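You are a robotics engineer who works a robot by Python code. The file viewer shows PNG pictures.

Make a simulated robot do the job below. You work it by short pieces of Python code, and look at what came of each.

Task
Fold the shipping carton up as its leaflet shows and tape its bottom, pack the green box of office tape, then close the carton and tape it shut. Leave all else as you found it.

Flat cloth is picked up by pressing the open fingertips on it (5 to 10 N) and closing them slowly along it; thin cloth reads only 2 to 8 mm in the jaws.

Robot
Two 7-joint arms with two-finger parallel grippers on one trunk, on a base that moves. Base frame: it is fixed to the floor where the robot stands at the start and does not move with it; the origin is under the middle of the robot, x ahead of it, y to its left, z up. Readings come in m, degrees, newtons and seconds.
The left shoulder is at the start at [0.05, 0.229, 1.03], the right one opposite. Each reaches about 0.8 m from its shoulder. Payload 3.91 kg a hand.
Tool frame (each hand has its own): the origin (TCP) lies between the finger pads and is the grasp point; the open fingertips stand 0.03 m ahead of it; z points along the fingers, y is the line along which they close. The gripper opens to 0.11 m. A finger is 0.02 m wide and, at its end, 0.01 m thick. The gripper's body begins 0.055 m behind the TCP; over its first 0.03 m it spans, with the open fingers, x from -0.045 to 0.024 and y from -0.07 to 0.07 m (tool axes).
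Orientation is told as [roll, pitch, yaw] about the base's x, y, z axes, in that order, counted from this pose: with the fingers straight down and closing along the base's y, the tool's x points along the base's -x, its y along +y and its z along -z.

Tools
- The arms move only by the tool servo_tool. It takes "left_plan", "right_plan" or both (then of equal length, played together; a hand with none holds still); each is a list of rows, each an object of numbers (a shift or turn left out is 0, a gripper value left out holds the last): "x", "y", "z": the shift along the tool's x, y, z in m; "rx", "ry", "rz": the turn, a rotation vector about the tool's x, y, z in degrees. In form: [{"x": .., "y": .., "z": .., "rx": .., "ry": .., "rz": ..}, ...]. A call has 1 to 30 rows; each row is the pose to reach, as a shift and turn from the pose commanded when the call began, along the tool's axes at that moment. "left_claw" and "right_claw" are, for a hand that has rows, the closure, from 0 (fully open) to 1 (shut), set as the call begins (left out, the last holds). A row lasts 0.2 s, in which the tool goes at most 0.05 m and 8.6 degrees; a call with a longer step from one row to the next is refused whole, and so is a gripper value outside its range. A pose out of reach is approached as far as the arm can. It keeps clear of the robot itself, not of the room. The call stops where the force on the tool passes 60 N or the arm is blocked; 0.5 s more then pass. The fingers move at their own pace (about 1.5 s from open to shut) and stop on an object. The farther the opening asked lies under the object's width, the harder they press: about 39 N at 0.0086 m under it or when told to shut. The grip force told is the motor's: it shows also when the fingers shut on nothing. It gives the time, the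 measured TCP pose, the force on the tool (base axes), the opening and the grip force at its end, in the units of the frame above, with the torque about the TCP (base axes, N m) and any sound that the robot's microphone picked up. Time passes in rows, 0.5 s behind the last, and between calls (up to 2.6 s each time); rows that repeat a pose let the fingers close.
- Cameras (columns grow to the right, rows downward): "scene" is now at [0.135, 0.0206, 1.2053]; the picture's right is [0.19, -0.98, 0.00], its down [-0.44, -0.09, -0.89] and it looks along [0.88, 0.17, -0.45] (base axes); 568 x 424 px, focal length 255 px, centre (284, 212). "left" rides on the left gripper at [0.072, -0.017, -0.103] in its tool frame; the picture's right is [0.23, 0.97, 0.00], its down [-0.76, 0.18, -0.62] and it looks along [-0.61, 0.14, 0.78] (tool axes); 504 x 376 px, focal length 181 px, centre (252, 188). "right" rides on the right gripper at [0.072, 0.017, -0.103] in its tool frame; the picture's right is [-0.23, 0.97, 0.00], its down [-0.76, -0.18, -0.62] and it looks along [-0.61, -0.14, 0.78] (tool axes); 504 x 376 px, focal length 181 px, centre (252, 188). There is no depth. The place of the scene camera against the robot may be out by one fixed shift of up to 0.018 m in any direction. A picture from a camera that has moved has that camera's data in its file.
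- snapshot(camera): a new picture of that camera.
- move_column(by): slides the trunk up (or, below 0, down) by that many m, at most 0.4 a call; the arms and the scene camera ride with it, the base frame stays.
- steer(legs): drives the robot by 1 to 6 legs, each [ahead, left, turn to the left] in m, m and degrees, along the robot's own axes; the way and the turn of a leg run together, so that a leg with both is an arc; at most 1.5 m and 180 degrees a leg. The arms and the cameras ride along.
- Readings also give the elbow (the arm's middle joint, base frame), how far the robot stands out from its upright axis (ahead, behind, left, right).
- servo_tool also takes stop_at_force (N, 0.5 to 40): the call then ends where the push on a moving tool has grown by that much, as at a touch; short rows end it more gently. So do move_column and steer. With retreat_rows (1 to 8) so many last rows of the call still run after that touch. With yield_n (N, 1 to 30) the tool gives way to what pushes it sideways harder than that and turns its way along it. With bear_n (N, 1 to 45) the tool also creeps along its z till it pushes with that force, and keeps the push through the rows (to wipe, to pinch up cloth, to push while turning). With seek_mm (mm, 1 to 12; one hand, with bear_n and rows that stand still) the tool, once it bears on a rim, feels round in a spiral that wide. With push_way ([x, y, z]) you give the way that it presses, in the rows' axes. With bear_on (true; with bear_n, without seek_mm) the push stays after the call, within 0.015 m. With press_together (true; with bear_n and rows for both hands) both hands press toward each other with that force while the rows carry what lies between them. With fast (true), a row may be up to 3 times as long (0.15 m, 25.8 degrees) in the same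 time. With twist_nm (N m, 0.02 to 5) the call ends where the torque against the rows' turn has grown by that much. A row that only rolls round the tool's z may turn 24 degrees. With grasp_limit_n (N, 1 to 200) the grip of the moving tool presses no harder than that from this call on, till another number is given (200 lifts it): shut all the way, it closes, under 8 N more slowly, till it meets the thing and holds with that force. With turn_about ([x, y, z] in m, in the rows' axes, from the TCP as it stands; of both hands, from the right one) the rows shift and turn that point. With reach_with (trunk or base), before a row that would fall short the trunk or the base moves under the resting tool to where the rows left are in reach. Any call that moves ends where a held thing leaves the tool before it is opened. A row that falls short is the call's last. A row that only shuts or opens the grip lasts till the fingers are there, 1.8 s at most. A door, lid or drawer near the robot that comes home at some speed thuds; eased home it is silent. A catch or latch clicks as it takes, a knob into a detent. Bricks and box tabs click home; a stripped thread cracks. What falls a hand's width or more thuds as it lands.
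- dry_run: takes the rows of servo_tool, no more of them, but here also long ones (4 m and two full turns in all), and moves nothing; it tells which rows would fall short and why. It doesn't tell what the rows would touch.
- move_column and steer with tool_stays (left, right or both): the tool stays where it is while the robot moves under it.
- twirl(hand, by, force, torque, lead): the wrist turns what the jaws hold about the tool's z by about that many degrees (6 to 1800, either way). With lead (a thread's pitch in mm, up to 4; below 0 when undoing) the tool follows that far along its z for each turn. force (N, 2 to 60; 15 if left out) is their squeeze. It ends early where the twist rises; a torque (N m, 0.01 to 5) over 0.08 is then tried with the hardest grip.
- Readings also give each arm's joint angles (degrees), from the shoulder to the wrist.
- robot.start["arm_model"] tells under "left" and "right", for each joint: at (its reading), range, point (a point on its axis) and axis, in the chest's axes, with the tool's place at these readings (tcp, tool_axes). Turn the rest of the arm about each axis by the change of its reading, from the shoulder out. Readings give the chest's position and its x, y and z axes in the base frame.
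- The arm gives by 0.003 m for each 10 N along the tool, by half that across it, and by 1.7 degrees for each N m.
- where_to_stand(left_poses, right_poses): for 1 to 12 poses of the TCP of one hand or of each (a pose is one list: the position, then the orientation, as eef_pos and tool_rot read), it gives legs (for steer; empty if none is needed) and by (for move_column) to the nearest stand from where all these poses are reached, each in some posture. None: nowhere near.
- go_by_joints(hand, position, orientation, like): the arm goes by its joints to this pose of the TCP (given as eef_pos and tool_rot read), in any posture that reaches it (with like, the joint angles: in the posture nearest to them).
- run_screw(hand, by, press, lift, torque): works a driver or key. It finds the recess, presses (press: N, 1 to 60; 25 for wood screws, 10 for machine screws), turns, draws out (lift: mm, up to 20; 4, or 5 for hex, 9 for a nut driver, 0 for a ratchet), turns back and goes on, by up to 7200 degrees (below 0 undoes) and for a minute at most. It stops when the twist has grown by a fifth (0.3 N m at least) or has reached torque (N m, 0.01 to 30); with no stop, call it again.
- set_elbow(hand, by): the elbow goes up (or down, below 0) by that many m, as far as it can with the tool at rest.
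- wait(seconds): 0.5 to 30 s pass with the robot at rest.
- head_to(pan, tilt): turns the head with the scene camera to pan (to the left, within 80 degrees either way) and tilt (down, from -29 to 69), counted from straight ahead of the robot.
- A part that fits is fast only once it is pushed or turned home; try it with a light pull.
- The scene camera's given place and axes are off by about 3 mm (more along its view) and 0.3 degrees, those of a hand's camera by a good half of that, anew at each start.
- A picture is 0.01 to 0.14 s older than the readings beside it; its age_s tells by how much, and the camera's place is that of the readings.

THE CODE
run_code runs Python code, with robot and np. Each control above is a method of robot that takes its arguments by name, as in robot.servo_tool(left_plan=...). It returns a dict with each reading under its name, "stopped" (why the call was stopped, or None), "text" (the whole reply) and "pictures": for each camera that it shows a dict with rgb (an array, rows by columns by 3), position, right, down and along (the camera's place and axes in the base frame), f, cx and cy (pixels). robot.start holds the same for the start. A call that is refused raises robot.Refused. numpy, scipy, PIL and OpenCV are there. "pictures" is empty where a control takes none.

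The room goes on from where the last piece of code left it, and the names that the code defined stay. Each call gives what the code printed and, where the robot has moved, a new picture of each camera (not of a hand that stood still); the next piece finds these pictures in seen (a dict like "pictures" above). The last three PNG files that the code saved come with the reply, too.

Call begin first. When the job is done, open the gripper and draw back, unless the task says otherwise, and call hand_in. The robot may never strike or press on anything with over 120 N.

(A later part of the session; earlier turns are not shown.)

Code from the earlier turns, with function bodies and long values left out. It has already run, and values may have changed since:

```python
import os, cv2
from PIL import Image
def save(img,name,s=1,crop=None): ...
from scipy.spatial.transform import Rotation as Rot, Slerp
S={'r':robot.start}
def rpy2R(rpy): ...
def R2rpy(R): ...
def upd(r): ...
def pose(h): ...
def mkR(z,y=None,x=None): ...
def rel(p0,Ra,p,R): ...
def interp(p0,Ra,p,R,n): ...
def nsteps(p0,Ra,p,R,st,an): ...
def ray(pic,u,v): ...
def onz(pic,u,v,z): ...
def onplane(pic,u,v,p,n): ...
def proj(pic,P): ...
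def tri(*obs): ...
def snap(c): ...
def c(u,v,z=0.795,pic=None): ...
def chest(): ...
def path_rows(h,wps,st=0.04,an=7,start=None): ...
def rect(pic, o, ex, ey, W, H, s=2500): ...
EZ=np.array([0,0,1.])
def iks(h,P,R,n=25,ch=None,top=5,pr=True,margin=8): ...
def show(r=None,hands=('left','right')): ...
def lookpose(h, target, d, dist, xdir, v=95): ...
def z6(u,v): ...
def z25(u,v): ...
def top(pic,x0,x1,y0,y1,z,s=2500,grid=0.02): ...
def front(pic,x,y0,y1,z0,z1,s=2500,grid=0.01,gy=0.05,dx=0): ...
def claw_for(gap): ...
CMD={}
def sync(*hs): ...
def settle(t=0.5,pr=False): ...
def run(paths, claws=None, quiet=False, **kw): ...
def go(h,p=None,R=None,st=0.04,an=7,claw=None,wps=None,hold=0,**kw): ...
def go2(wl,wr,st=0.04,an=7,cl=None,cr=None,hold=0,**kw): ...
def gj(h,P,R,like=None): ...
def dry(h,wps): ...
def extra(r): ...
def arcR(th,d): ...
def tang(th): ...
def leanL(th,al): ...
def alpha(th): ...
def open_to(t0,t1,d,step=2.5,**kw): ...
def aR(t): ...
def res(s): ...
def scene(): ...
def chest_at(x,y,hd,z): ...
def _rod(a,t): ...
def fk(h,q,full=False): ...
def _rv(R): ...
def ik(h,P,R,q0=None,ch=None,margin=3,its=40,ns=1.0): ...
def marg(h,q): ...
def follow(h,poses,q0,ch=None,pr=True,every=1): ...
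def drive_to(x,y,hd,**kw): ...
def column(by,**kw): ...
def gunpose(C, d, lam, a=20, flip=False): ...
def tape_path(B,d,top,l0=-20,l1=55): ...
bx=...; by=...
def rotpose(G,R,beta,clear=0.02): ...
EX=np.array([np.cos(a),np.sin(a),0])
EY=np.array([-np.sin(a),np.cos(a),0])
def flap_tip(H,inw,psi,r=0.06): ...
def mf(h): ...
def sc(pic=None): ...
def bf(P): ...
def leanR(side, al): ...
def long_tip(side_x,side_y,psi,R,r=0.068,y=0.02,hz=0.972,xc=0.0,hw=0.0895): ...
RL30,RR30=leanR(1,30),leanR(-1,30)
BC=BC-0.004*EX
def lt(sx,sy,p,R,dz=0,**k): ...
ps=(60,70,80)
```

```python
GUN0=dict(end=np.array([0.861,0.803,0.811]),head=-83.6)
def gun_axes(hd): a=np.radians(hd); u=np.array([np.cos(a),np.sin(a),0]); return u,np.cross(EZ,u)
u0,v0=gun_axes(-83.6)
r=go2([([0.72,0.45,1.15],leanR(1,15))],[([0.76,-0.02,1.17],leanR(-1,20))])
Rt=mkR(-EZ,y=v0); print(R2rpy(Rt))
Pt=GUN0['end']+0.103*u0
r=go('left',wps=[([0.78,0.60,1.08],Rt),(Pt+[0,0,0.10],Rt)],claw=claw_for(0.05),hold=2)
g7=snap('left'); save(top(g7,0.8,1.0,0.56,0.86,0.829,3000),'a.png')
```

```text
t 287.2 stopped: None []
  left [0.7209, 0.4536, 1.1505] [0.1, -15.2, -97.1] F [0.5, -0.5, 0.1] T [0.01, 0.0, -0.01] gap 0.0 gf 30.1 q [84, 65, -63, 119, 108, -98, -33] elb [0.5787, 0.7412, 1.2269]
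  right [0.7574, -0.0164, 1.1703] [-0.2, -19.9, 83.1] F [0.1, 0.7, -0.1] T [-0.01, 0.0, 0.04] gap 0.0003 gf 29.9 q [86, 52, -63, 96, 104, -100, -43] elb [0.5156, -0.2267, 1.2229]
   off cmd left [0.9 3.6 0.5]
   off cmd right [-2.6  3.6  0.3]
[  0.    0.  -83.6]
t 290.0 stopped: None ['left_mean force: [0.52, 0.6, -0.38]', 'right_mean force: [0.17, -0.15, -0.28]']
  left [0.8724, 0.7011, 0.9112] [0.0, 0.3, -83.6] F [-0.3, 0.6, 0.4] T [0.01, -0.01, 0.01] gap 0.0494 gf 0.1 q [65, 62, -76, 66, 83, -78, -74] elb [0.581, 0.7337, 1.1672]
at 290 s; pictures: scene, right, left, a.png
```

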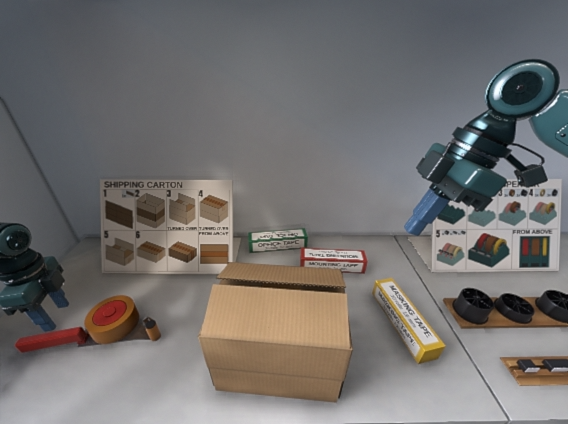

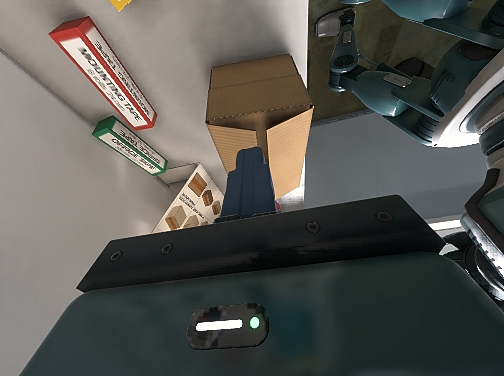

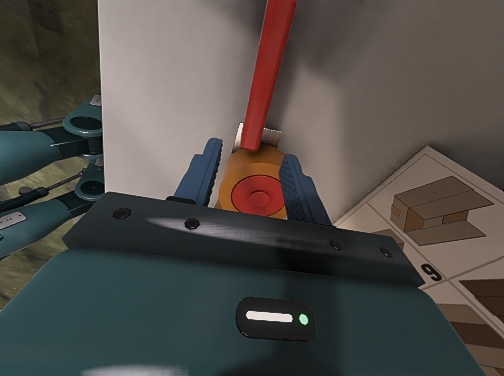

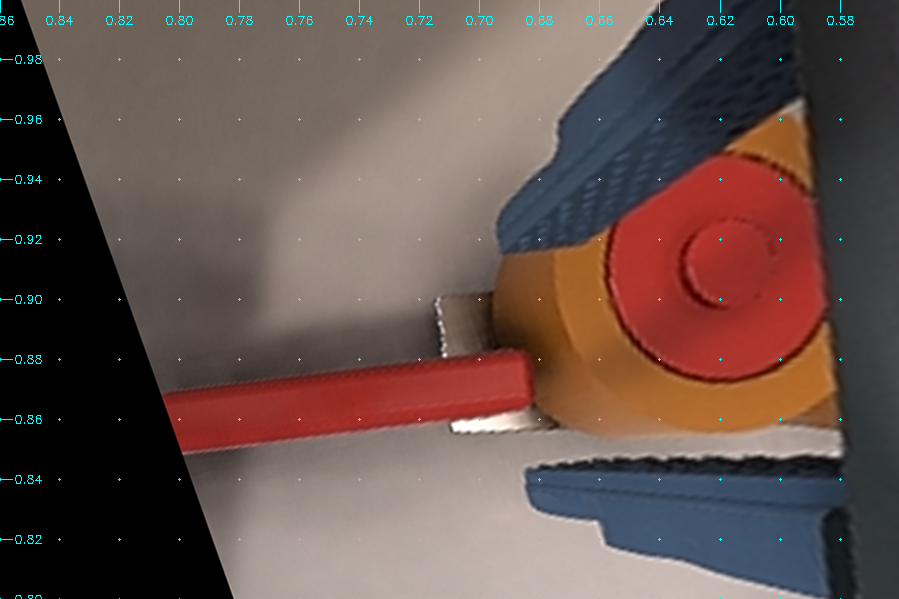

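```python
Pt=GUN0['end']+0.099*u0; Pt[2]=0.818
r=go('left',Pt,Rt,st=0.012,hold=2,quiet=True)
r=go('left',claw=1,hold=5)
PT0,RT0=pose('left')
r=go('left',Pt+[0,0,0.025],st=0.006,hold=4)
hd1=0.0; u1,v1=gun_axes(hd1); END1=np.array([0.715,0.63,0.811])
Rt1=mkR(-EZ,y=v1); Pt1=END1+0.099*u1; Pt1[2]=0.818
dry('left',[(Pt1+[0,0.03,0.025],mkR(-EZ,y=gun_axes(-45)[1])),(Pt1+[0,0,0.025],Rt1)])
```

```text
t 294.1 stopped: None ['left_mean force: [0.16, 0.2, 0.22]', 'right_mean force: [0.13, -0.08, 0.04]']
  left [0.8727, 0.7026, 0.8176] [0.0, 0.3, -83.5] F [0.6, 0.6, 0.2] T [0.03, -0.01, 0.02] gap 0.0221 gf 38.9 q [59, 54, -80, 52, 85, -66, -79] elb [0.5962, 0.7054, 1.1299]
   off cmd left [ 0.7 -2.  -0.4]
t 296.0 stopped: None ['left_mean force: [-0.27, -0.04, -2.61]', 'right_mean force: [-0.2, -0.24, 0.16]']
  left [0.8723, 0.7047, 0.8417] [-0.3, -0.1, -83.7] F [-1.3, 0.4, -3.2] T [0.09, 0.15, -0.01] gap 0.0214 gf 38.5 q [61, 57, -79, 56, 85, -70, -78] elb [0.5928, 0.7149, 1.1411]
every row is in reach
at 296 s; pictures: scene, left
```

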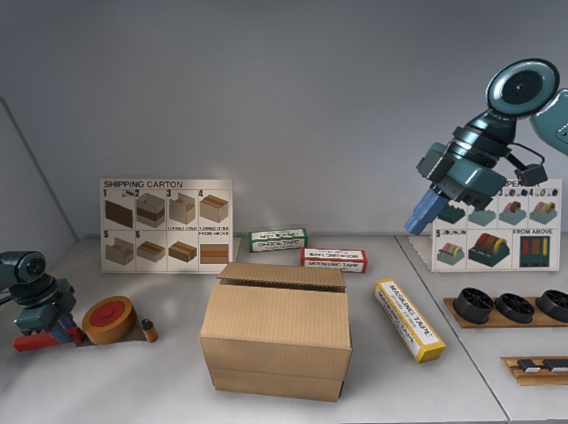

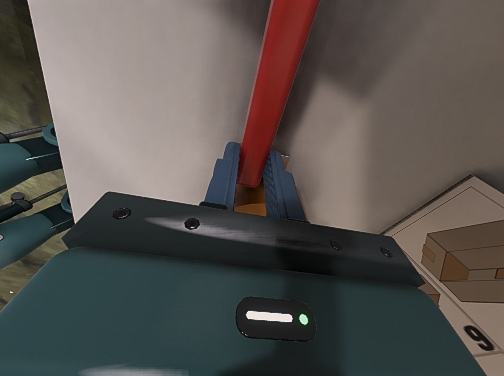

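```python
def gun_grasp(end,hd,a=25,uu=0.045):
    u,v=gun_axes(hd); a=np.radians(a)
    return np.array(end)+uu*u,mkR(np.cos(a)*u-np.sin(a)*EZ,x=EZ)
for hd,end in ((0,[0.715,0.63,0.811]),(-20,[0.725,0.68,0.811]),(-30,[0.74,0.70,0.811])):
    P,R=gun_grasp(end,hd); print(hd)
    follow('left',[(P+[0,0,0.2],R),(P,R),(P-0.08*R[:,2],R)],[50,50,-90,110,0,-70,-90])
```

```text
0
   [ 34 103 -75 135 -24 -42 -64] m9 e0 a0 elb [0.41 0.79 1.27] wr [0.59 0.63 1.09]
   [ 22  74 -84 103 -52 -50 -44] m40 e0 a0 elb [0.48 0.77 1.13] wr [0.59 0.63 0.89]
   [ 12  83 -83 117 -57 -59 -43] m27 e0 a0 elb [0.45 0.79 1.17] wr [0.52 0.63 0.93]
-20
   [  90  111 -118  120  -54    1  -51] m24 e0 a0 elb [0.34 0.79 1.22] wr [0.61 0.72 1.09]
   [ 101   99 -144  105   66   17 -169] m3 e116 a4 elb [0.4 0.8 1.2] wr [0.62 0.74 1.  ]
   [  78   93 -144   97   65   38 -169] m3 e12 a7 elb [0.43 0.8  1.21] wr [0.55 0.78 0.94]
-30
   [  95  109 -120  110  -22   18  -86] m27 e0 a0 elb [0.36 0.79 1.21] wr [0.63 0.76 1.09]
   [  49   76 -114   80   66   41 -169] m3 e1 a0 elb [0.5  0.77 1.16] wr [0.63 0.76 0.89]
   [  37   88 -104   88   60   45 -167] m4 e0 a0 elb [0.45 0.79 1.2 ] wr [0.57 0.8  0.93]
at 296 s; pictures: none, as the robot has not moved
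```

```python
hd1=3.0; u1,v1=gun_axes(hd1); END1=np.array([0.712,0.61,0.811])
Rt1=mkR(-EZ,y=v1); Pt1=END1+0.099*u1; Pt1[2]=0.818
r=go('left',wps=[(np.array([0.83,0.67,0.85]),mkR(-EZ,y=gun_axes(-45)[1])),(Pt1+[0,0,0.025],Rt1)],st=0.02,an=5,hold=1,quiet=True)
r=go('left',Pt1+[0,0,-0.003],st=0.002,stop_at_force=3)
r=go('left',claw=claw_for(0.05),hold=3,quiet=True)
PT1,RT1=pose('left')
r=go('left',CMD['left'][0]+[0,0,0.13],st=0.02,hold=1,quiet=True)
g8=snap('left')
PG,RG=gun_grasp(END1,hd1)
follow('left',interp(*CMD['left'],PG-0.09*RG[:,2]+[0,0,0.06],RG,8),S['r']['left_joint angles'])
```

```text
t 301.1 stopped: stopped in row 2 (left hand): the force on the tool changed by as much as was asked; the commanded pose now lies on the row's line, as far along as the tool got []
  left [0.8092, 0.6157, 0.8424] [-0.3, -0.3, 3.0] F [-0.6, 0.3, -1.9] T [-0.05, 0.21, 0.0] gap 0.0214 gf 38.8 q [54, 64, -77, 86, 75, -69, 33] elb [0.5578, 0.7412, 1.1433]
   [ 53  77 -61  99  90 -76  48] m39 e0 a0 elb [0.51 0.77 1.19] wr [0.78 0.65 1.15]
   [ 44  85 -59 103 102 -59  59] m41 e0 a0 elb [0.47 0.79 1.21] wr [0.75 0.69 1.13]
   [ 36  93 -62 108 115 -38  66] m36 e0 a0 elb [0.45 0.79 1.24] wr [0.7 0.7 1.1]
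   [ 37  98 -74 113 135 -18  62] m29 e0 a0 elb [0.43 0.8  1.26] wr [0.65 0.71 1.08]
   [  80  102 -121  118  155   -5   53] m9 e0 a0 elb [0.39 0.8  1.23] wr [0.6  0.7  1.05]
   [  94  107 -142  124  118   12  100] m5 e0 a0 elb [0.36 0.79 1.21] wr [0.56 0.67 1.02]
   [  72   98 -134  128  122   42  117] m13 e0 a0 elb [0.41 0.8  1.23] wr [0.52 0.64 1.  ]
   [  54   89 -124  132  131   65  129] m12 e0 a0 elb [0.45 0.79 1.21] wr [0.5  0.6  0.99]
at 304 s; pictures: scene, left
```

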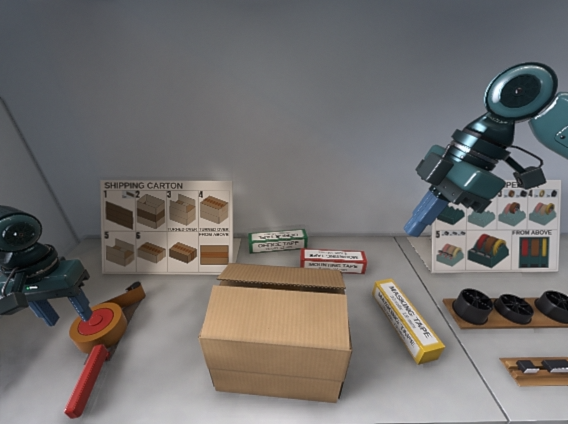

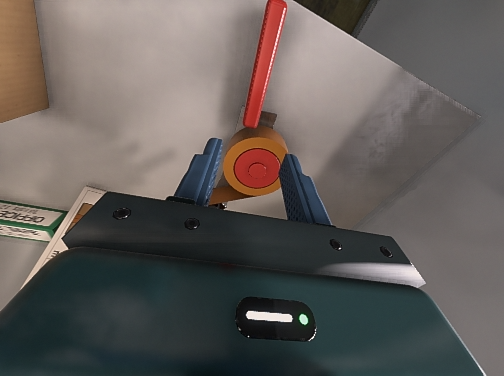

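```python
p=CMD['left'][0]
wps=[(p+[-0.02,0,0.02],rpy2R([0,0,-60])),(p+[-0.04,0,0.03],rpy2R([0,10,-120])),(p+[-0.05,0,0.03],rpy2R([0,25,183])),(PG-0.085*RG[:,2]+[0,0,0.06],RG)]
follow('left',path_rows('left',wps,0.05,25,CMD['left']),S['r']['left_joint angles'],every=2)
r=go('left',wps=wps,hold=2)
g9=snap('left'); save(top(g9,0.68,1.04,0.52,0.74,0.829,3000),'a.png'); save(top(g8,0.68,1.04,0.52,0.74,0.829,3000),'b.png')
```

```text
[ 63  72 -68  99  81 -87  15] m27 e0 a0 elb [0.54 0.76 1.19] wr [0.8  0.62 1.17]
   [ 64  74 -68 102  83 -88 -26] m26 e0 a0 elb [0.53 0.77 1.19] wr [0.79 0.62 1.18]
   [ 65  75 -69 109  77 -91 -60] m24 e0 a0 elb [0.52 0.77 1.2 ] wr [0.77 0.59 1.19]
   [ 63  81 -70 119  69 -83 -93] m25 e0 a0 elb [0.5  0.78 1.21] wr [0.73 0.59 1.19]
   [  55   92  -68  126   64  -62 -128] m17 e0 a0 elb [0.45 0.79 1.23] wr [0.68 0.61 1.17]
   [ 37  97 -87 137 -16 -49 -71] m7 e0 a0 elb [0.43 0.8  1.25] wr [0.56 0.6  1.06]
   [ 25  89 -93 131 -49 -65 -51] m13 e0 a0 elb [0.45 0.79 1.21] wr [0.51 0.6  0.99]
t 312.1 stopped: None ['left_mean force: [-0.4, 0.14, -0.09]', 'right_mean force: [-0.02, 0.34, 0.14]']
  left [0.6795, 0.6087, 0.9073] [-1.0, 64.7, -177.9] F [0.3, 0.0, 0.0] T [0.03, -0.01, 0.02] gap 0.0499 gf 0.1 q [43, 89, -112, 131, -48, -65, -52] elb [0.4454, 0.7932, 1.208]
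at 312 s; pictures: scene, left, a.png, b.png
```

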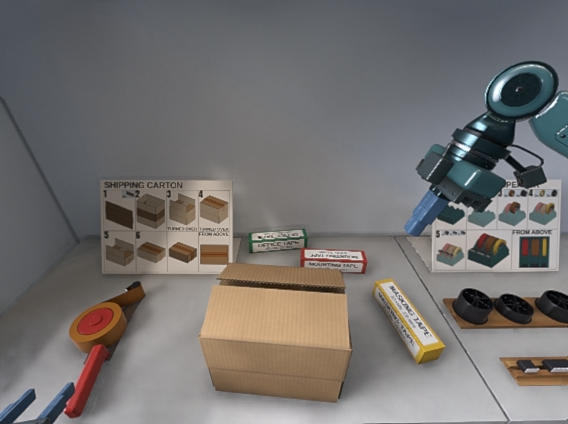

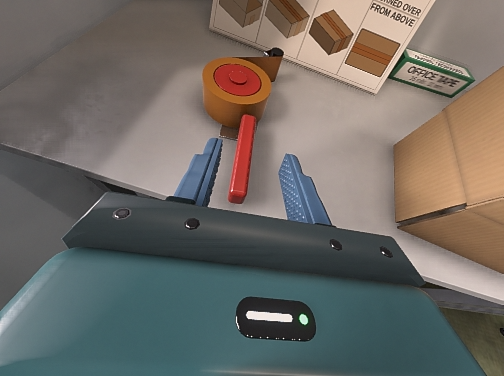

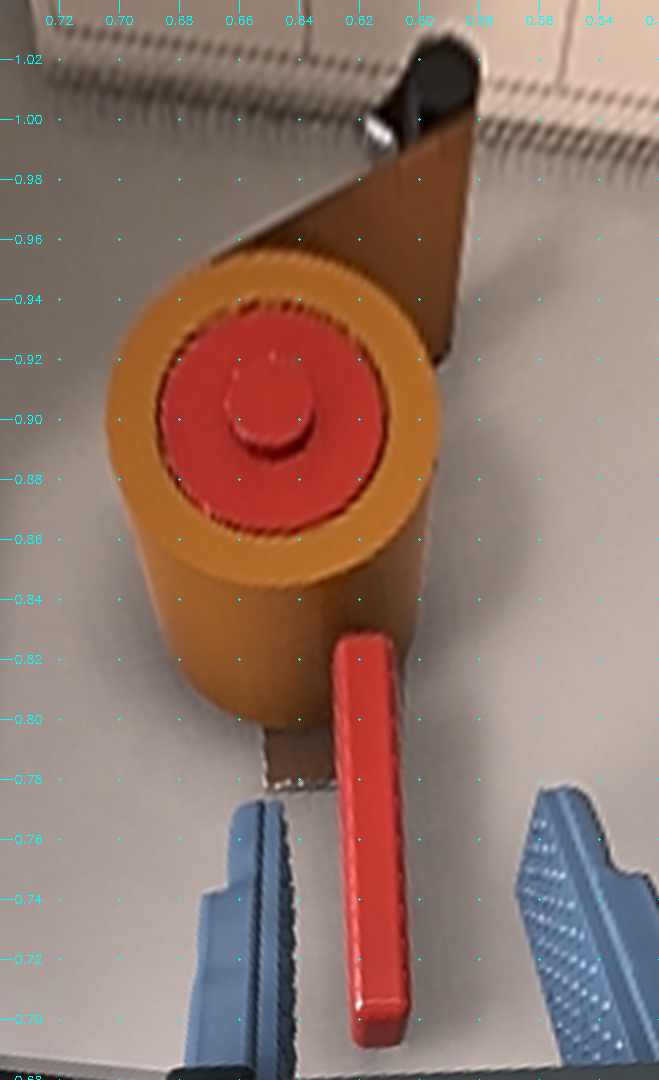

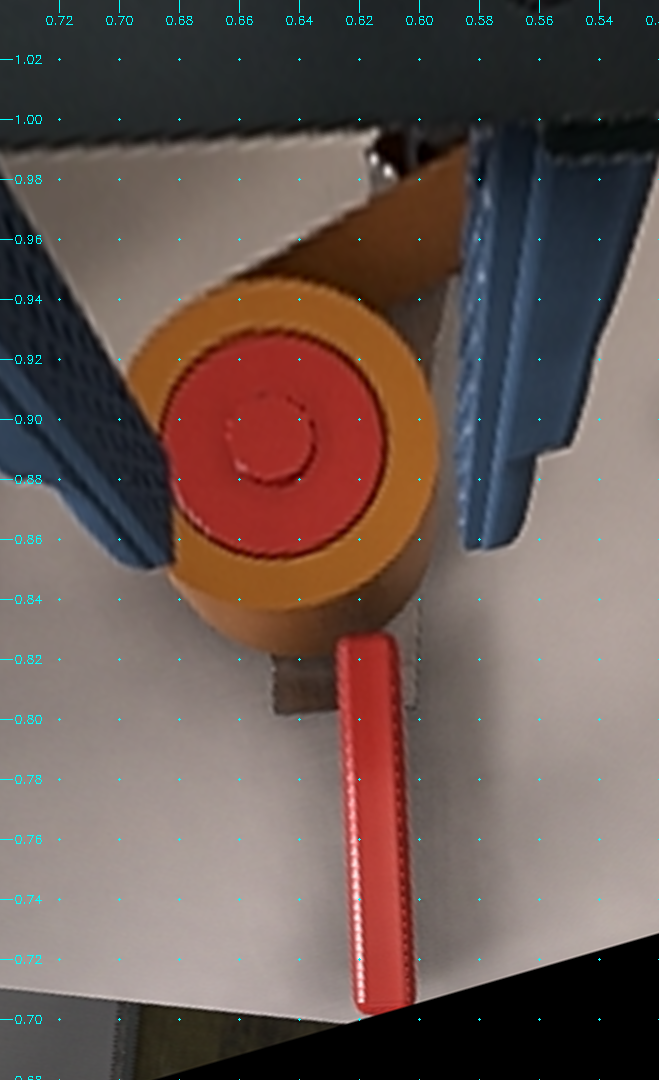

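```python
END1=np.array([0.704,0.612,0.813]); hd1=2.7
PG,RG=gun_grasp(END1,hd1)
r=go('left',wps=[(PG-0.07*RG[:,2]+[0,0,0.005],RG)],st=0.02,quiet=True)
r=go('left',PG,RG,st=0.004,stop_at_force=6,hold=1)
if not r['stopped']:
    r=go('left',claw=1,hold=6)
    PGm,RGm=pose('left')
    g10=snap('left'); save(g10,'a.png',4,(150,0,350,220))
```

```text
t 317.4 stopped: None []
  left [0.7497, 0.6131, 0.8144] [-0.9, 64.7, -178.0] F [-0.4, -0.7, -0.5] T [-0.03, 0.03, -0.01] gap 0.0499 gf 0.1 q [44, 71, -112, 106, -46, -61, -43] elb [0.509, 0.7637, 1.141]
   off cmd left [ 0.7 -1.   1.4]
t 319.4 stopped: None ['left_mean force: [0.14, -0.7, 0.31]', 'right_mean force: [-0.04, -0.19, 0.06]']
  left [0.7499, 0.6135, 0.8146] [-0.1, 64.6, -177.2] F [0.6, -1.1, -0.1] T [-0.21, 0.0, -0.09] gap 0.022 gf 38.9 q [44, 71, -112, 106, -46, -60, -43] elb [0.5089, 0.7621, 1.1436]
   off cmd left [ 0.9 -0.6  1.6]
at 319 s; pictures: scene, left, a.png
```

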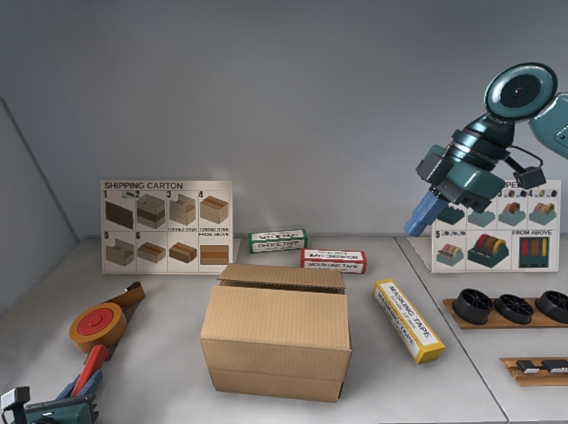

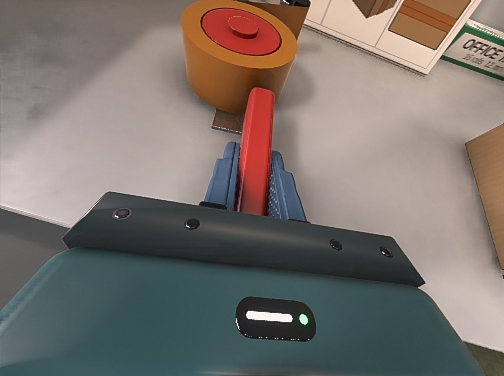

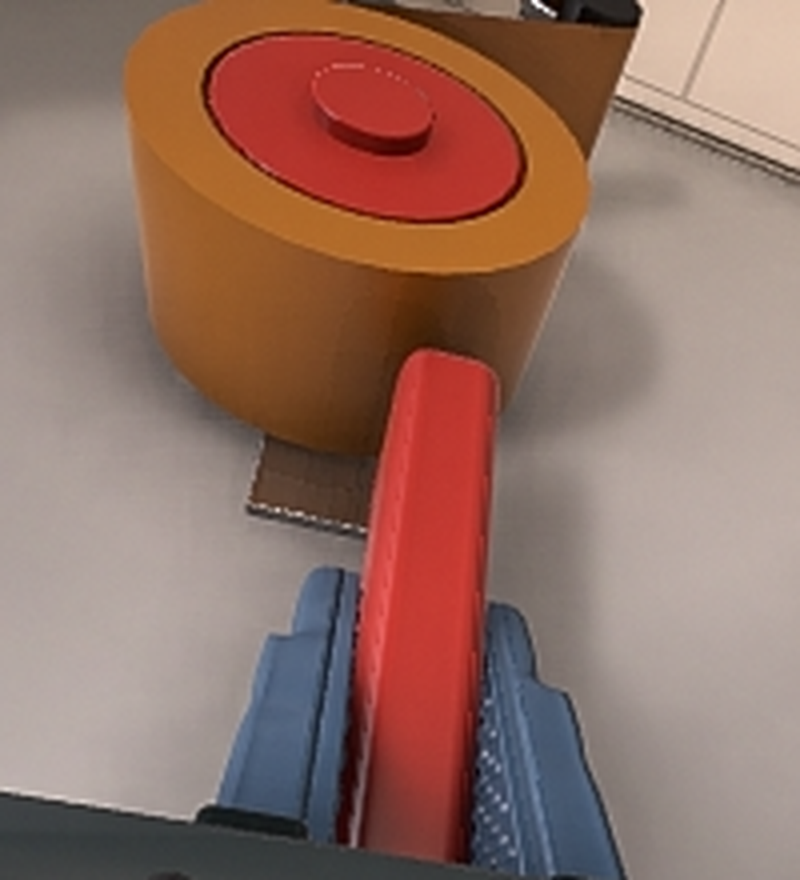

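```python
r=go('left',claw=claw_for(0.04),hold=3,quiet=True)
PG,RG=gun_grasp(END1,hd1,a=14)
r=go('left',PG,RG,st=0.004,an=2,stop_at_force=5,hold=1)
if not r['stopped']:
    r=go('left',claw=1,hold=6)
    PGm,RGm=pose('left')
    g10=snap('left')
    r=go('left',PG+[0,0,0.06],RG,st=0.01,hold=3)
    g11=snap('left'); save(np.hstack([g10['rgb'][0:220,180:340],g11['rgb'][0:220,180:340]]),'a.png',4)
```

```text
t 322.2 stopped: None []
  left [0.7495, 0.6136, 0.8131] [-0.8, 75.5, -178.0] F [-0.3, 0.7, 0.1] T [0.01, -0.01, -0.01] gap 0.0403 gf 0.1 q [41, 66, -114, 100, -55, -72, -35] elb [0.5188, 0.7492, 1.1185]
t 324.2 stopped: None ['left_mean force: [0.02, -0.46, 0.1]', 'right_mean force: [-0.12, -0.2, 0.16]']
  left [0.7496, 0.6135, 0.8132] [-0.4, 75.6, -177.8] F [-0.2, 0.2, -0.5] T [-0.06, 0.05, -0.04] gap 0.0219 gf 38.8 q [41, 66, -114, 100, -56, -72, -35] elb [0.5188, 0.7492, 1.1185]
t 326.3 stopped: None ['left_mean force: [-0.18, -0.18, -3.8]', 'right_mean force: [-0.04, -0.14, 0.34]']
  left [0.7512, 0.6155, 0.8714] [-1.2, 75.5, -178.4] F [-0.1, -0.2, -4.5] T [-0.09, 0.51, -0.02] gap 0.0219 gf 38.8 q [45, 76, -112, 112, -54, -68, -42] elb [0.4952, 0.7742, 1.1588]
   off cmd left [ 2.2  1.4 -1.6]
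at 326 s; pictures: scene, left, a.png
```

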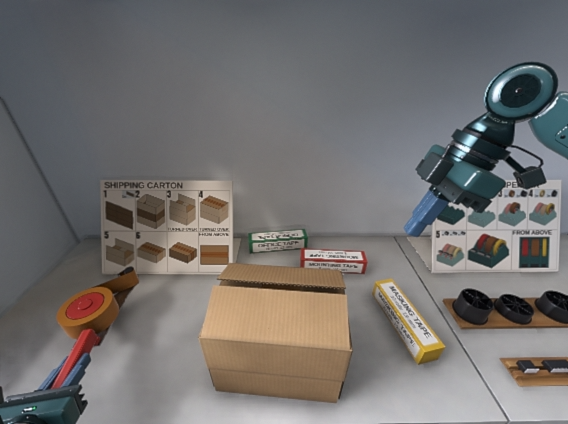

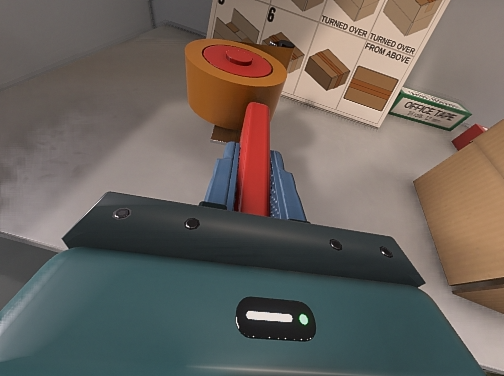

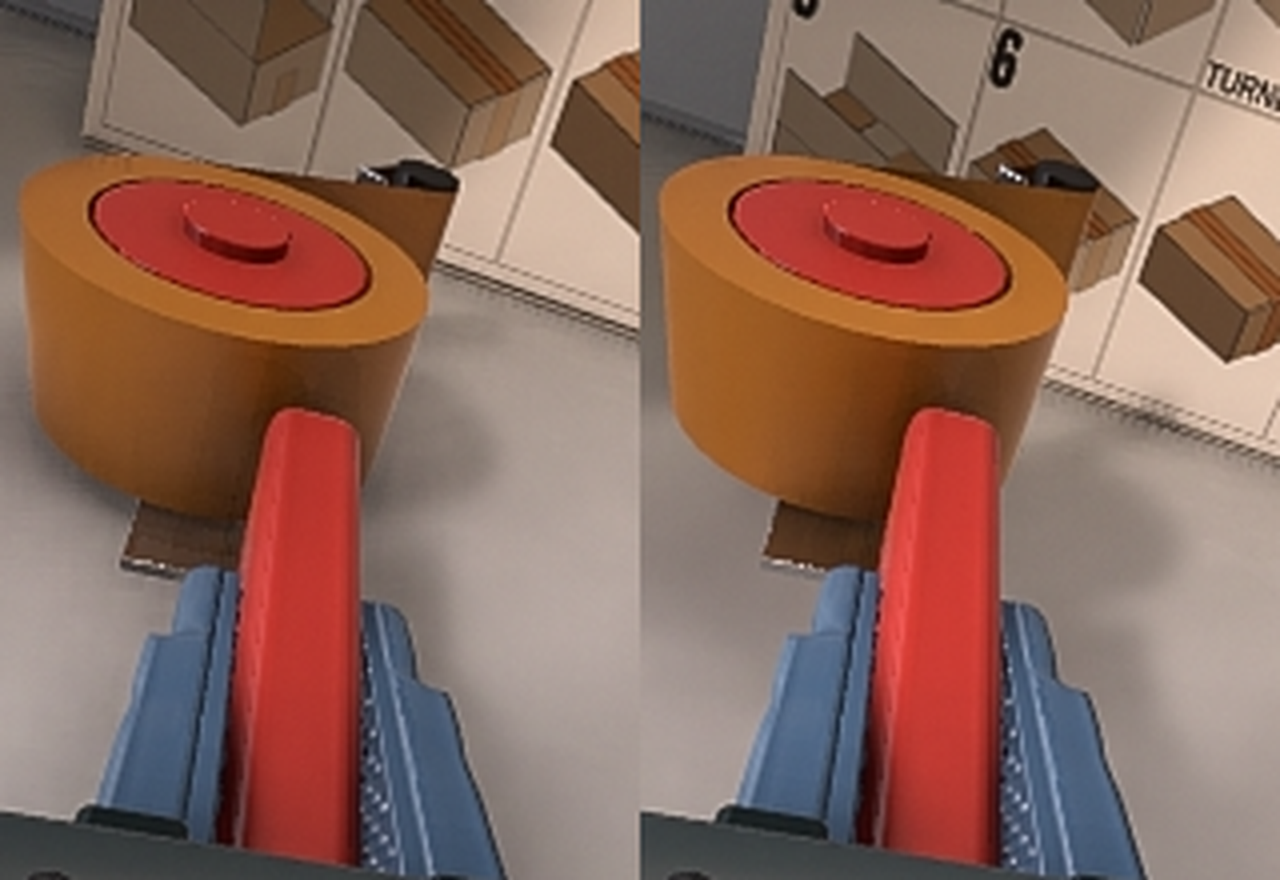

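```python
print(onz(g9,*proj(g9,[1.018,0.591,0.829]),0.836), onz(g10,180+425/4,176/4,0.836))
u1,v1=gun_axes(2.7)
Cw=np.array([0.703,0.612,0.811])+0.290*u1-0.029*v1; print(Cw, proj(g10,Cw+[0,0,0.025]), proj(g9,Cw+[0,0,0.025]))
save(g9,'a.png',8,(240,30,310,85))
sS=sc()
print([bf(onz(sS,u,v,z)) for u,v,z in ((215,390.5,0.78),(337,402,0.78))])
save(sS,'b.png',5,(180,230,380,420))
```

```text
[1.003  0.5921 0.836 ] [1.0021 0.5947 0.836 ]
[0.994  0.5967 0.811 ] [285.0383  45.2558] [275.8604  52.8836]
[array([-0.0808,  0.1338,  0.78  ]), array([-0.1022, -0.1242,  0.78  ])]
at 326 s; pictures: a.png, b.png
```

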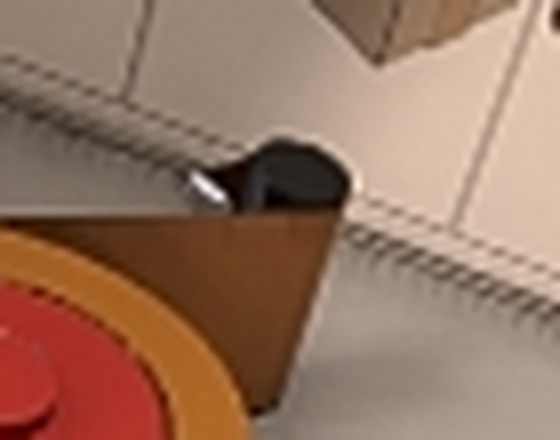

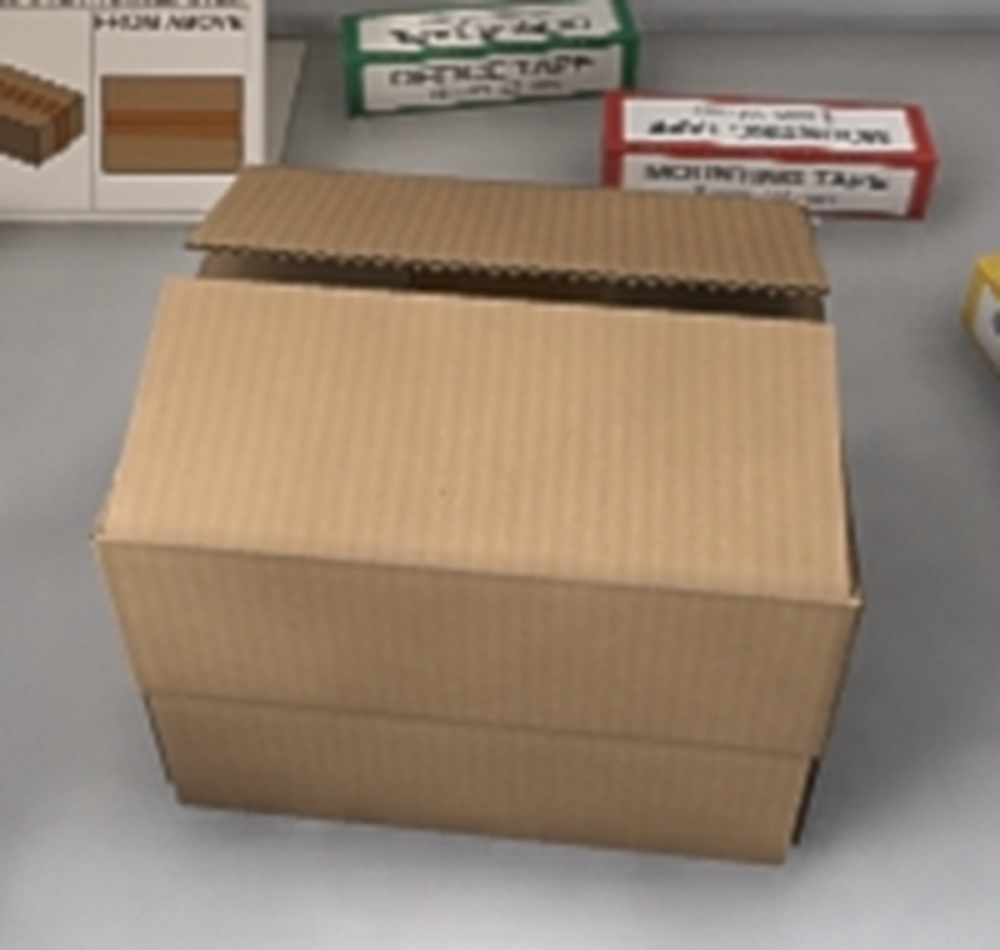

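```python
Cw=np.array([0.996,0.596,0.811])
G_R=RGm.T@np.stack([u1,v1,EZ],1); G_C=RGm.T@(Cw-PGm); print(G_C,G_R)
def gpose(C,d,lam):
    l=np.radians(lam); u=-(np.cos(l)*EZ+np.sin(l)*d); v=-(np.cos(l)*d-np.sin(l)*EZ); w=np.cross(u,v)
    R=np.stack([u,v,w],1)@G_R.T
    return np.array(C)-R@G_C,R
def roller(h='left',cmd=False):
    p,R=CMD[h] if cmd else pose(h); return p+R@G_C
def setbox(c,hd,top):
    global B,bx,by,TOP,BHD
    a=np.radians(hd); bx=np.array([np.cos(a),np.sin(a),0]); by=np.cross(EZ,bx); B=np.array([c[0],c[1],top]); TOP=top; BHD=hd
def bp(x,y,z=0): return B+x*bx+y*by+z*EZ
def ib(P): d=np.array(P)-B; return np.array([d@bx,d@by,d[2]])
setbox(BC-0.001*EX-0.0025*EY,-11.7,0.9745)
def hold_pose(x,y,eta,lean=45,dz=0):
    e=np.radians(eta); l=np.radians(lean); hd=np.cos(e)*bx+np.sin(e)*by
    R=mkR(np.sin(l)*hd-np.cos(l)*EZ,x=EZ+hd)
    return bp(x,y,dz)-0.03*R[:,2]+0.008*R[:,0],R
out=[]
for fx in (0.42,0.47,0.52):
  for fy in (0.08,0.12,0.16,0.2):
    for dh in (0,10):
      a=np.radians(BHD+dh); c=B[:2]-np.array([[np.cos(a),-np.sin(a)],[np.sin(a),np.cos(a)]])@[fx,fy]
      ch=chest_at(c[0],c[1],BHD+dh,1.27)
      o=follow('left',[gpose(C,by,l) for C,l in tape_path(B,by,TOP)],[90,30,-90,80,90,-90,0],ch,pr=False)
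      s1=min(marg('left',t[0]) for t in o)-1000*max(t[1] for t in o)
      o2=follow('right',[hold_pose(0,0.085,40),hold_pose(-0.055,0,0)],[60,30,-90,90,30,-60,-90],ch,pr=False)
      s2=min(marg('right',t[0]) for t in o2)-1000*max(t[1] for t in o2)
      out.append((round(min(s1,s2)),round(s1),round(s2),fx,fy,dh,np.round(c,3)))
out.sort(key=lambda t:-t[0])
for t in out[:10]: print(t)
```

```text
[0.0589 0.0286 0.2382] [[ 0.2487 -0.0022  0.9686]
 [-0.002  -1.     -0.0017]
 [ 0.9686 -0.0015 -0.2487]]
(8, 8, 9, 0.47, 0.16, 0, array([0.297, 0.147]))
(7, 9, 7, 0.42, 0.16, 0, array([0.346, 0.137]))
(5, 5, 8, 0.47, 0.12, 10, array([0.317, 0.102]))
(4, 5, 4, 0.42, 0.12, 10, array([0.367, 0.101]))
(3, 3, 10, 0.52, 0.16, 0, array([0.248, 0.157]))
(-1, -1, 6, 0.42, 0.12, 0, array([0.354, 0.176]))
(-1, 11, -1, 0.42, 0.16, 10, array([0.366, 0.061]))
(-5, -5, 3, 0.47, 0.16, 10, array([0.316, 0.062]))
(-11, 9, -11, 0.47, 0.2, 0, array([0.289, 0.108]))
(-17, -17, 4, 0.42, 0.08, 10, array([0.368, 0.141]))
at 326 s; pictures: none, as the robot has not moved
```

```python
ch=chest_at(0.305,0.145,BHD,1.27)
print('left'); oL=follow('left',[gpose(C,by,l) for C,l in tape_path(B,by,TOP)],[90,30,-90,80,90,-90,0],ch)
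print('left lean 0 start'); follow('left',[gpose(C,by,l) for C,l in tape_path(B,by,TOP,l0=-5)[:2]],[90,30,-90,80,90,-90,0],ch)
print('right'); oR=follow('right',[hold_pose(0,0.085,40,dz=0.05),hold_pose(0,0.085,40),hold_pose(-0.055,0,0),hold_pose(-0.055,0,15)],[60,30,-90,90,30,-60,-90],ch)
print('right unflipped'); oR=follow('right',[hold_pose(0,0.085,40,dz=0.05),hold_pose(0,0.085,40),hold_pose(-0.055,0,0),hold_pose(-0.055,0,15)],[60,30,-90,90,-130,60,60],ch)
```

```text
left
   [ 101  -14  -96   66   85 -103   75] m8 e0 a0 elb [0.67 0.21 1.33] wr [ 0.68 -0.09  1.31]
   [ 107  -15  -93   64   89 -107   72] m8 e0 a0 elb [0.66 0.21 1.36] wr [ 0.68 -0.09  1.37]
   [103  27 -80 101  93 -91  76] m24 e0 a0 elb [0.7  0.42 1.34] wr [0.72 0.13 1.41]
   [ 92  64 -70 108 104 -82  49] m32 e0 a0 elb [0.6  0.59 1.28] wr [0.77 0.37 1.39]
   [ 80  80 -66  82 125 -85   9] m29 e0 a0 elb [0.53 0.64 1.27] wr [0.82 0.6  1.33]
   [ 66  77 -63  60 140 -91 -10] m24 e0 a0 elb [0.54 0.63 1.24] wr [0.84 0.69 1.24]
   [ 56  75 -58  58 140 -88 -16] m24 e0 a0 elb [0.55 0.63 1.22] wr [0.84 0.69 1.19]
   [ 71  75 -56 102 100 -85  28] m30 e0 a0 elb [0.55 0.63 1.25] wr [0.8  0.48 1.33]
left lean 0 start
   [103   6 -91  89  88 -93  81] m21 e0 a0 elb [0.7  0.31 1.34] wr [0.7  0.01 1.34]
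   [108   6 -88  85  93 -97  78] m17 e0 a0 elb [0.69 0.31 1.37] wr [0.7  0.01 1.4 ]
right
   [  79  -11  -95   82   40  -62 -115] m12 e0 a0 elb [ 0.61 -0.07  1.21] wr [0.68 0.22 1.19]
   [  73  -11  -98   78   34  -58 -113] m11 e0 a0 elb [ 0.6  -0.07  1.18] wr [0.68 0.22 1.14]
   [  67  -14  -97   90   24 -100  -78] m8 e0 a0 elb [ 0.59 -0.05  1.15] wr [0.59 0.25 1.14]
   [ 69  -7 -99  98  24 -90 -86] m15 e0 a0 elb [ 0.6  -0.09  1.16] wr [0.59 0.21 1.14]
right unflipped
   [  82  -11  -98   82 -138   60   68] m11 e0 a0 elb [ 0.61 -0.07  1.23] wr [0.68 0.22 1.19]
   [  77  -12 -102   78 -144   56   70] m11 e0 a0 elb [ 0.61 -0.07  1.2 ] wr [0.68 0.22 1.14]
   [  75  -16 -104   90 -147   96  110] m7 e0 a0 elb [ 0.6  -0.05  1.19] wr [0.59 0.25 1.14]
   [  80  -10 -107   98 -147   84  104] m13 e0 a0 elb [ 0.61 -0.08  1.21] wr [0.59 0.21 1.14]
at 326 s; pictures: none, as the robot has not moved
```

```python
r=go('left',CMD['left'][0]+[0.03,0,0.10],st=0.02,quiet=True)
Rv1=mkR(-EZ*np.cos(np.radians(14))-np.sin(np.radians(14))*EX,x=EX)
def yawed(R,deg): return Rot.from_rotvec([0,0,np.radians(deg)]).as_matrix()@R
Pend,Rend=gpose([0.80,0.58,0.95],by,0)
wps=[(np.array([0.78,0.60,1.12]),rpy2R([0,40,180])),(np.array([0.78,0.58,1.19]),rpy2R([0,5,190])),(np.array([0.78,0.58,1.19]),rpy2R([0,0,270])),(Pend,Rend)]
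o=follow('left',path_rows('left',wps,0.05,25,CMD['left']),S['r']['left_joint angles'],every=2)
dry('left',wps)
```

```text
[ 41  97 -75 135 -11 -47 -76] m8 e0 a0 elb [0.43 0.8  1.25] wr [0.61 0.6  1.11]
   [  42   98  -37  132   67  -62 -128] m11 e0 a0 elb [0.43 0.79 1.27] wr [0.66 0.6  1.27]
   [  96   70  -69  105   95 -112 -127] m3 e0 a0 elb [0.56 0.75 1.25] wr [0.76 0.58 1.38]
   [ 102   69  -77  103   97 -112  -87] m3 e0 a0 elb [0.56 0.75 1.26] wr [0.77 0.58 1.38]
   [ 103   69  -79  101  100 -112  -48] m3 e0 a0 elb [0.56 0.75 1.27] wr [0.78 0.58 1.38]
   [ 103   70  -77  105   99 -105   -8] m9 e0 a0 elb [0.55 0.76 1.26] wr [0.76 0.58 1.38]
   [ 102   71  -75  110   94 -101   35] m14 e0 a0 elb [0.55 0.76 1.26] wr [0.75 0.56 1.38]
every row is in reach
at 328 s; pictures: scene, left
```

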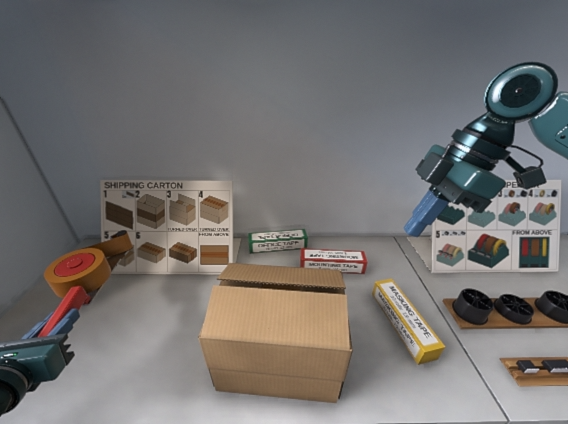

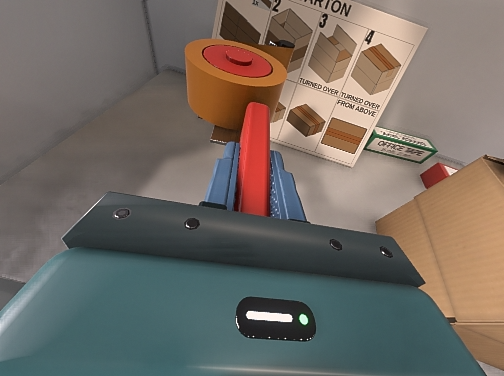

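```python
column(0.04)
r=go('left',wps=wps,st=0.03,an=6,hold=2)
print(roller())
r=go('right',CMD['right'][0]+[-0.04,0,0],quiet=True)
```

```text
chest [0.3213, 0.266, 1.2731] None []
t 338.8 stopped: None ['left_mean force: [0.52, 0.1, -4.39]', 'right_mean force: [0.09, 0.28, 0.37]']
  left [0.7941, 0.5535, 1.1954] [0.0, -14.3, -12.0] F [-1.4, 0.4, -4.9] T [0.1, -0.03, 0.0] gap 0.0219 gf 39.0 q [79, 71, -58, 113, 87, -100, 34] elb [0.5507, 0.7561, 1.2686]
   off cmd left [2.2 1.5 0.1]
[0.8017 0.5811 0.95  ]
at 340 s; pictures: scene, right, left
```

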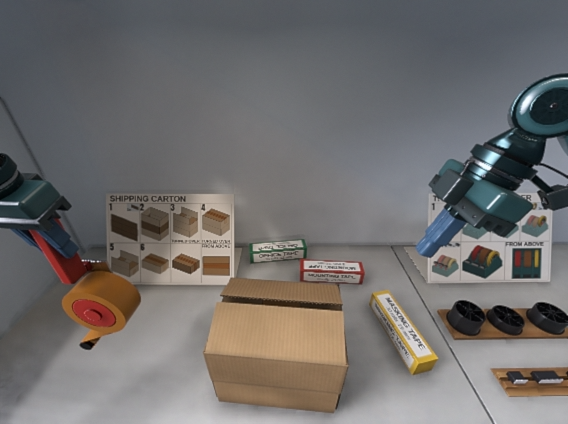

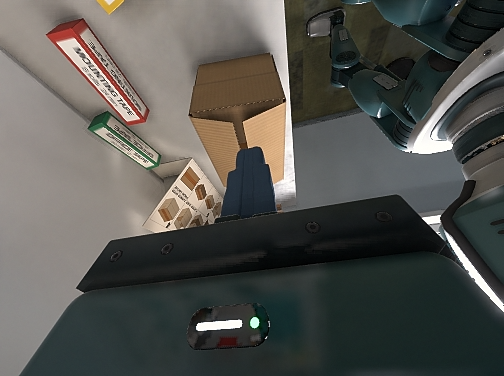

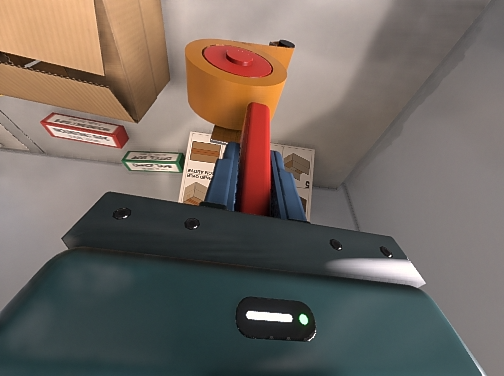

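```python
r=go('left',CMD['left'][0]+[0,-0.04,0.07],quiet=True)
drive_to(0.305,0.145,BHD,tool_stays='left')
r=upd(robot.head_to(pan=12,tilt=38)); show()
```

```text
base [0.3105, 0.1474, -12.1] [0.3065, 0.1467, 1.278] None []
t 345.6 stopped: None []
  left [0.796, 0.5139, 1.2674] [0.1, -14.3, -11.9] F [-0.1, -0.9, -4.9] T [0.09, -0.04, 0.0] gap 0.0219 gf 38.9 q [90, 81, -58, 101, 91, -109, 19] elb [0.5274, 0.6435, 1.289]
  right [0.6795, -0.1678, 1.2086] [-0.1, -19.9, 78.3] F [-0.7, 0.7, 0.3] T [-0.02, -0.03, -0.01] gap 0.0003 gf 29.5 q [83, 58, -61, 106, 107, -98, -39] elb [0.4304, -0.3727, 1.2652]
at 346 s; pictures: scene, right, left
```

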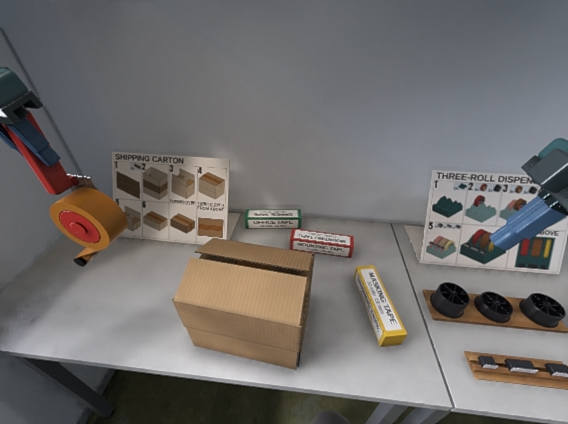

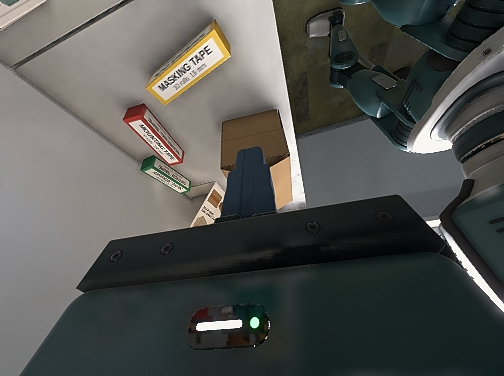

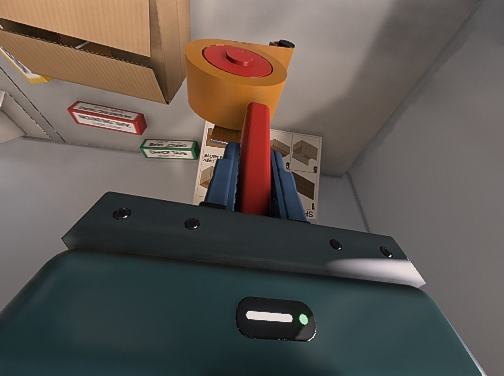

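```python
PH,RH=hold_pose(0,0.075,40,dz=0.075)
wps=[(np.array([0.70,-0.05,1.15]),rpy2R([0,15,140])),(np.array([0.74,0.12,1.10]),rpy2R([0,35,200])),(PH,RH)]
dry('right',wps)
r=go('right',wps=wps,claw=claw_for(0.068),hold=2)
def overlay(pic,pts,s=2.5,crop=None,lines=()):
    im=np.array(Image.fromarray(pic['rgb']).resize((int(pic['rgb'].shape[1]*s),int(pic['rgb'].shape[0]*s)),Image.LANCZOS))
    for P in pts:
        u,v=proj(pic,P)*s; cv2.circle(im,(int(u),int(v)),3,(0,255,255),-1)
    for P,Q in lines:
        a=proj(pic,P)*s;b=proj(pic,Q)*s; cv2.line(im,(int(a[0]),int(a[1])),(int(b[0]),int(b[1])),(0,255,255),1)
    if crop: im=im[int(crop[1]*s):int(crop[3]*s),int(crop[0]*s):int(crop[2]*s)]
    return im
def corners(): return [bp(x,y,0) for x in(-0.091,0.091) for y in(-0.132,0.132)]
save(overlay(snap('right'),corners()),'a.png'); save(overlay(scene(),corners(),4,(140,200,400,400)),'b.png')
```

```text
every row is in reach
t 351.1 stopped: None ['left_mean force: [0.12, -0.38, -3.8]', 'right_mean force: [0.1, 0.48, -0.08]']
  right [0.7894, 0.2748, 1.0791] [0.0, 44.7, -151.5] F [0.1, 0.0, -0.6] T [0.0, -0.04, -0.02] gap 0.0682 gf 0.0 q [84, -9, -96, 85, 44, -62, -113] elb [0.6166, -0.0841, 1.2447]
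   off cmd right [-2.2  0.7  2.7]
at 351 s; pictures: scene, right, a.png, b.png
```

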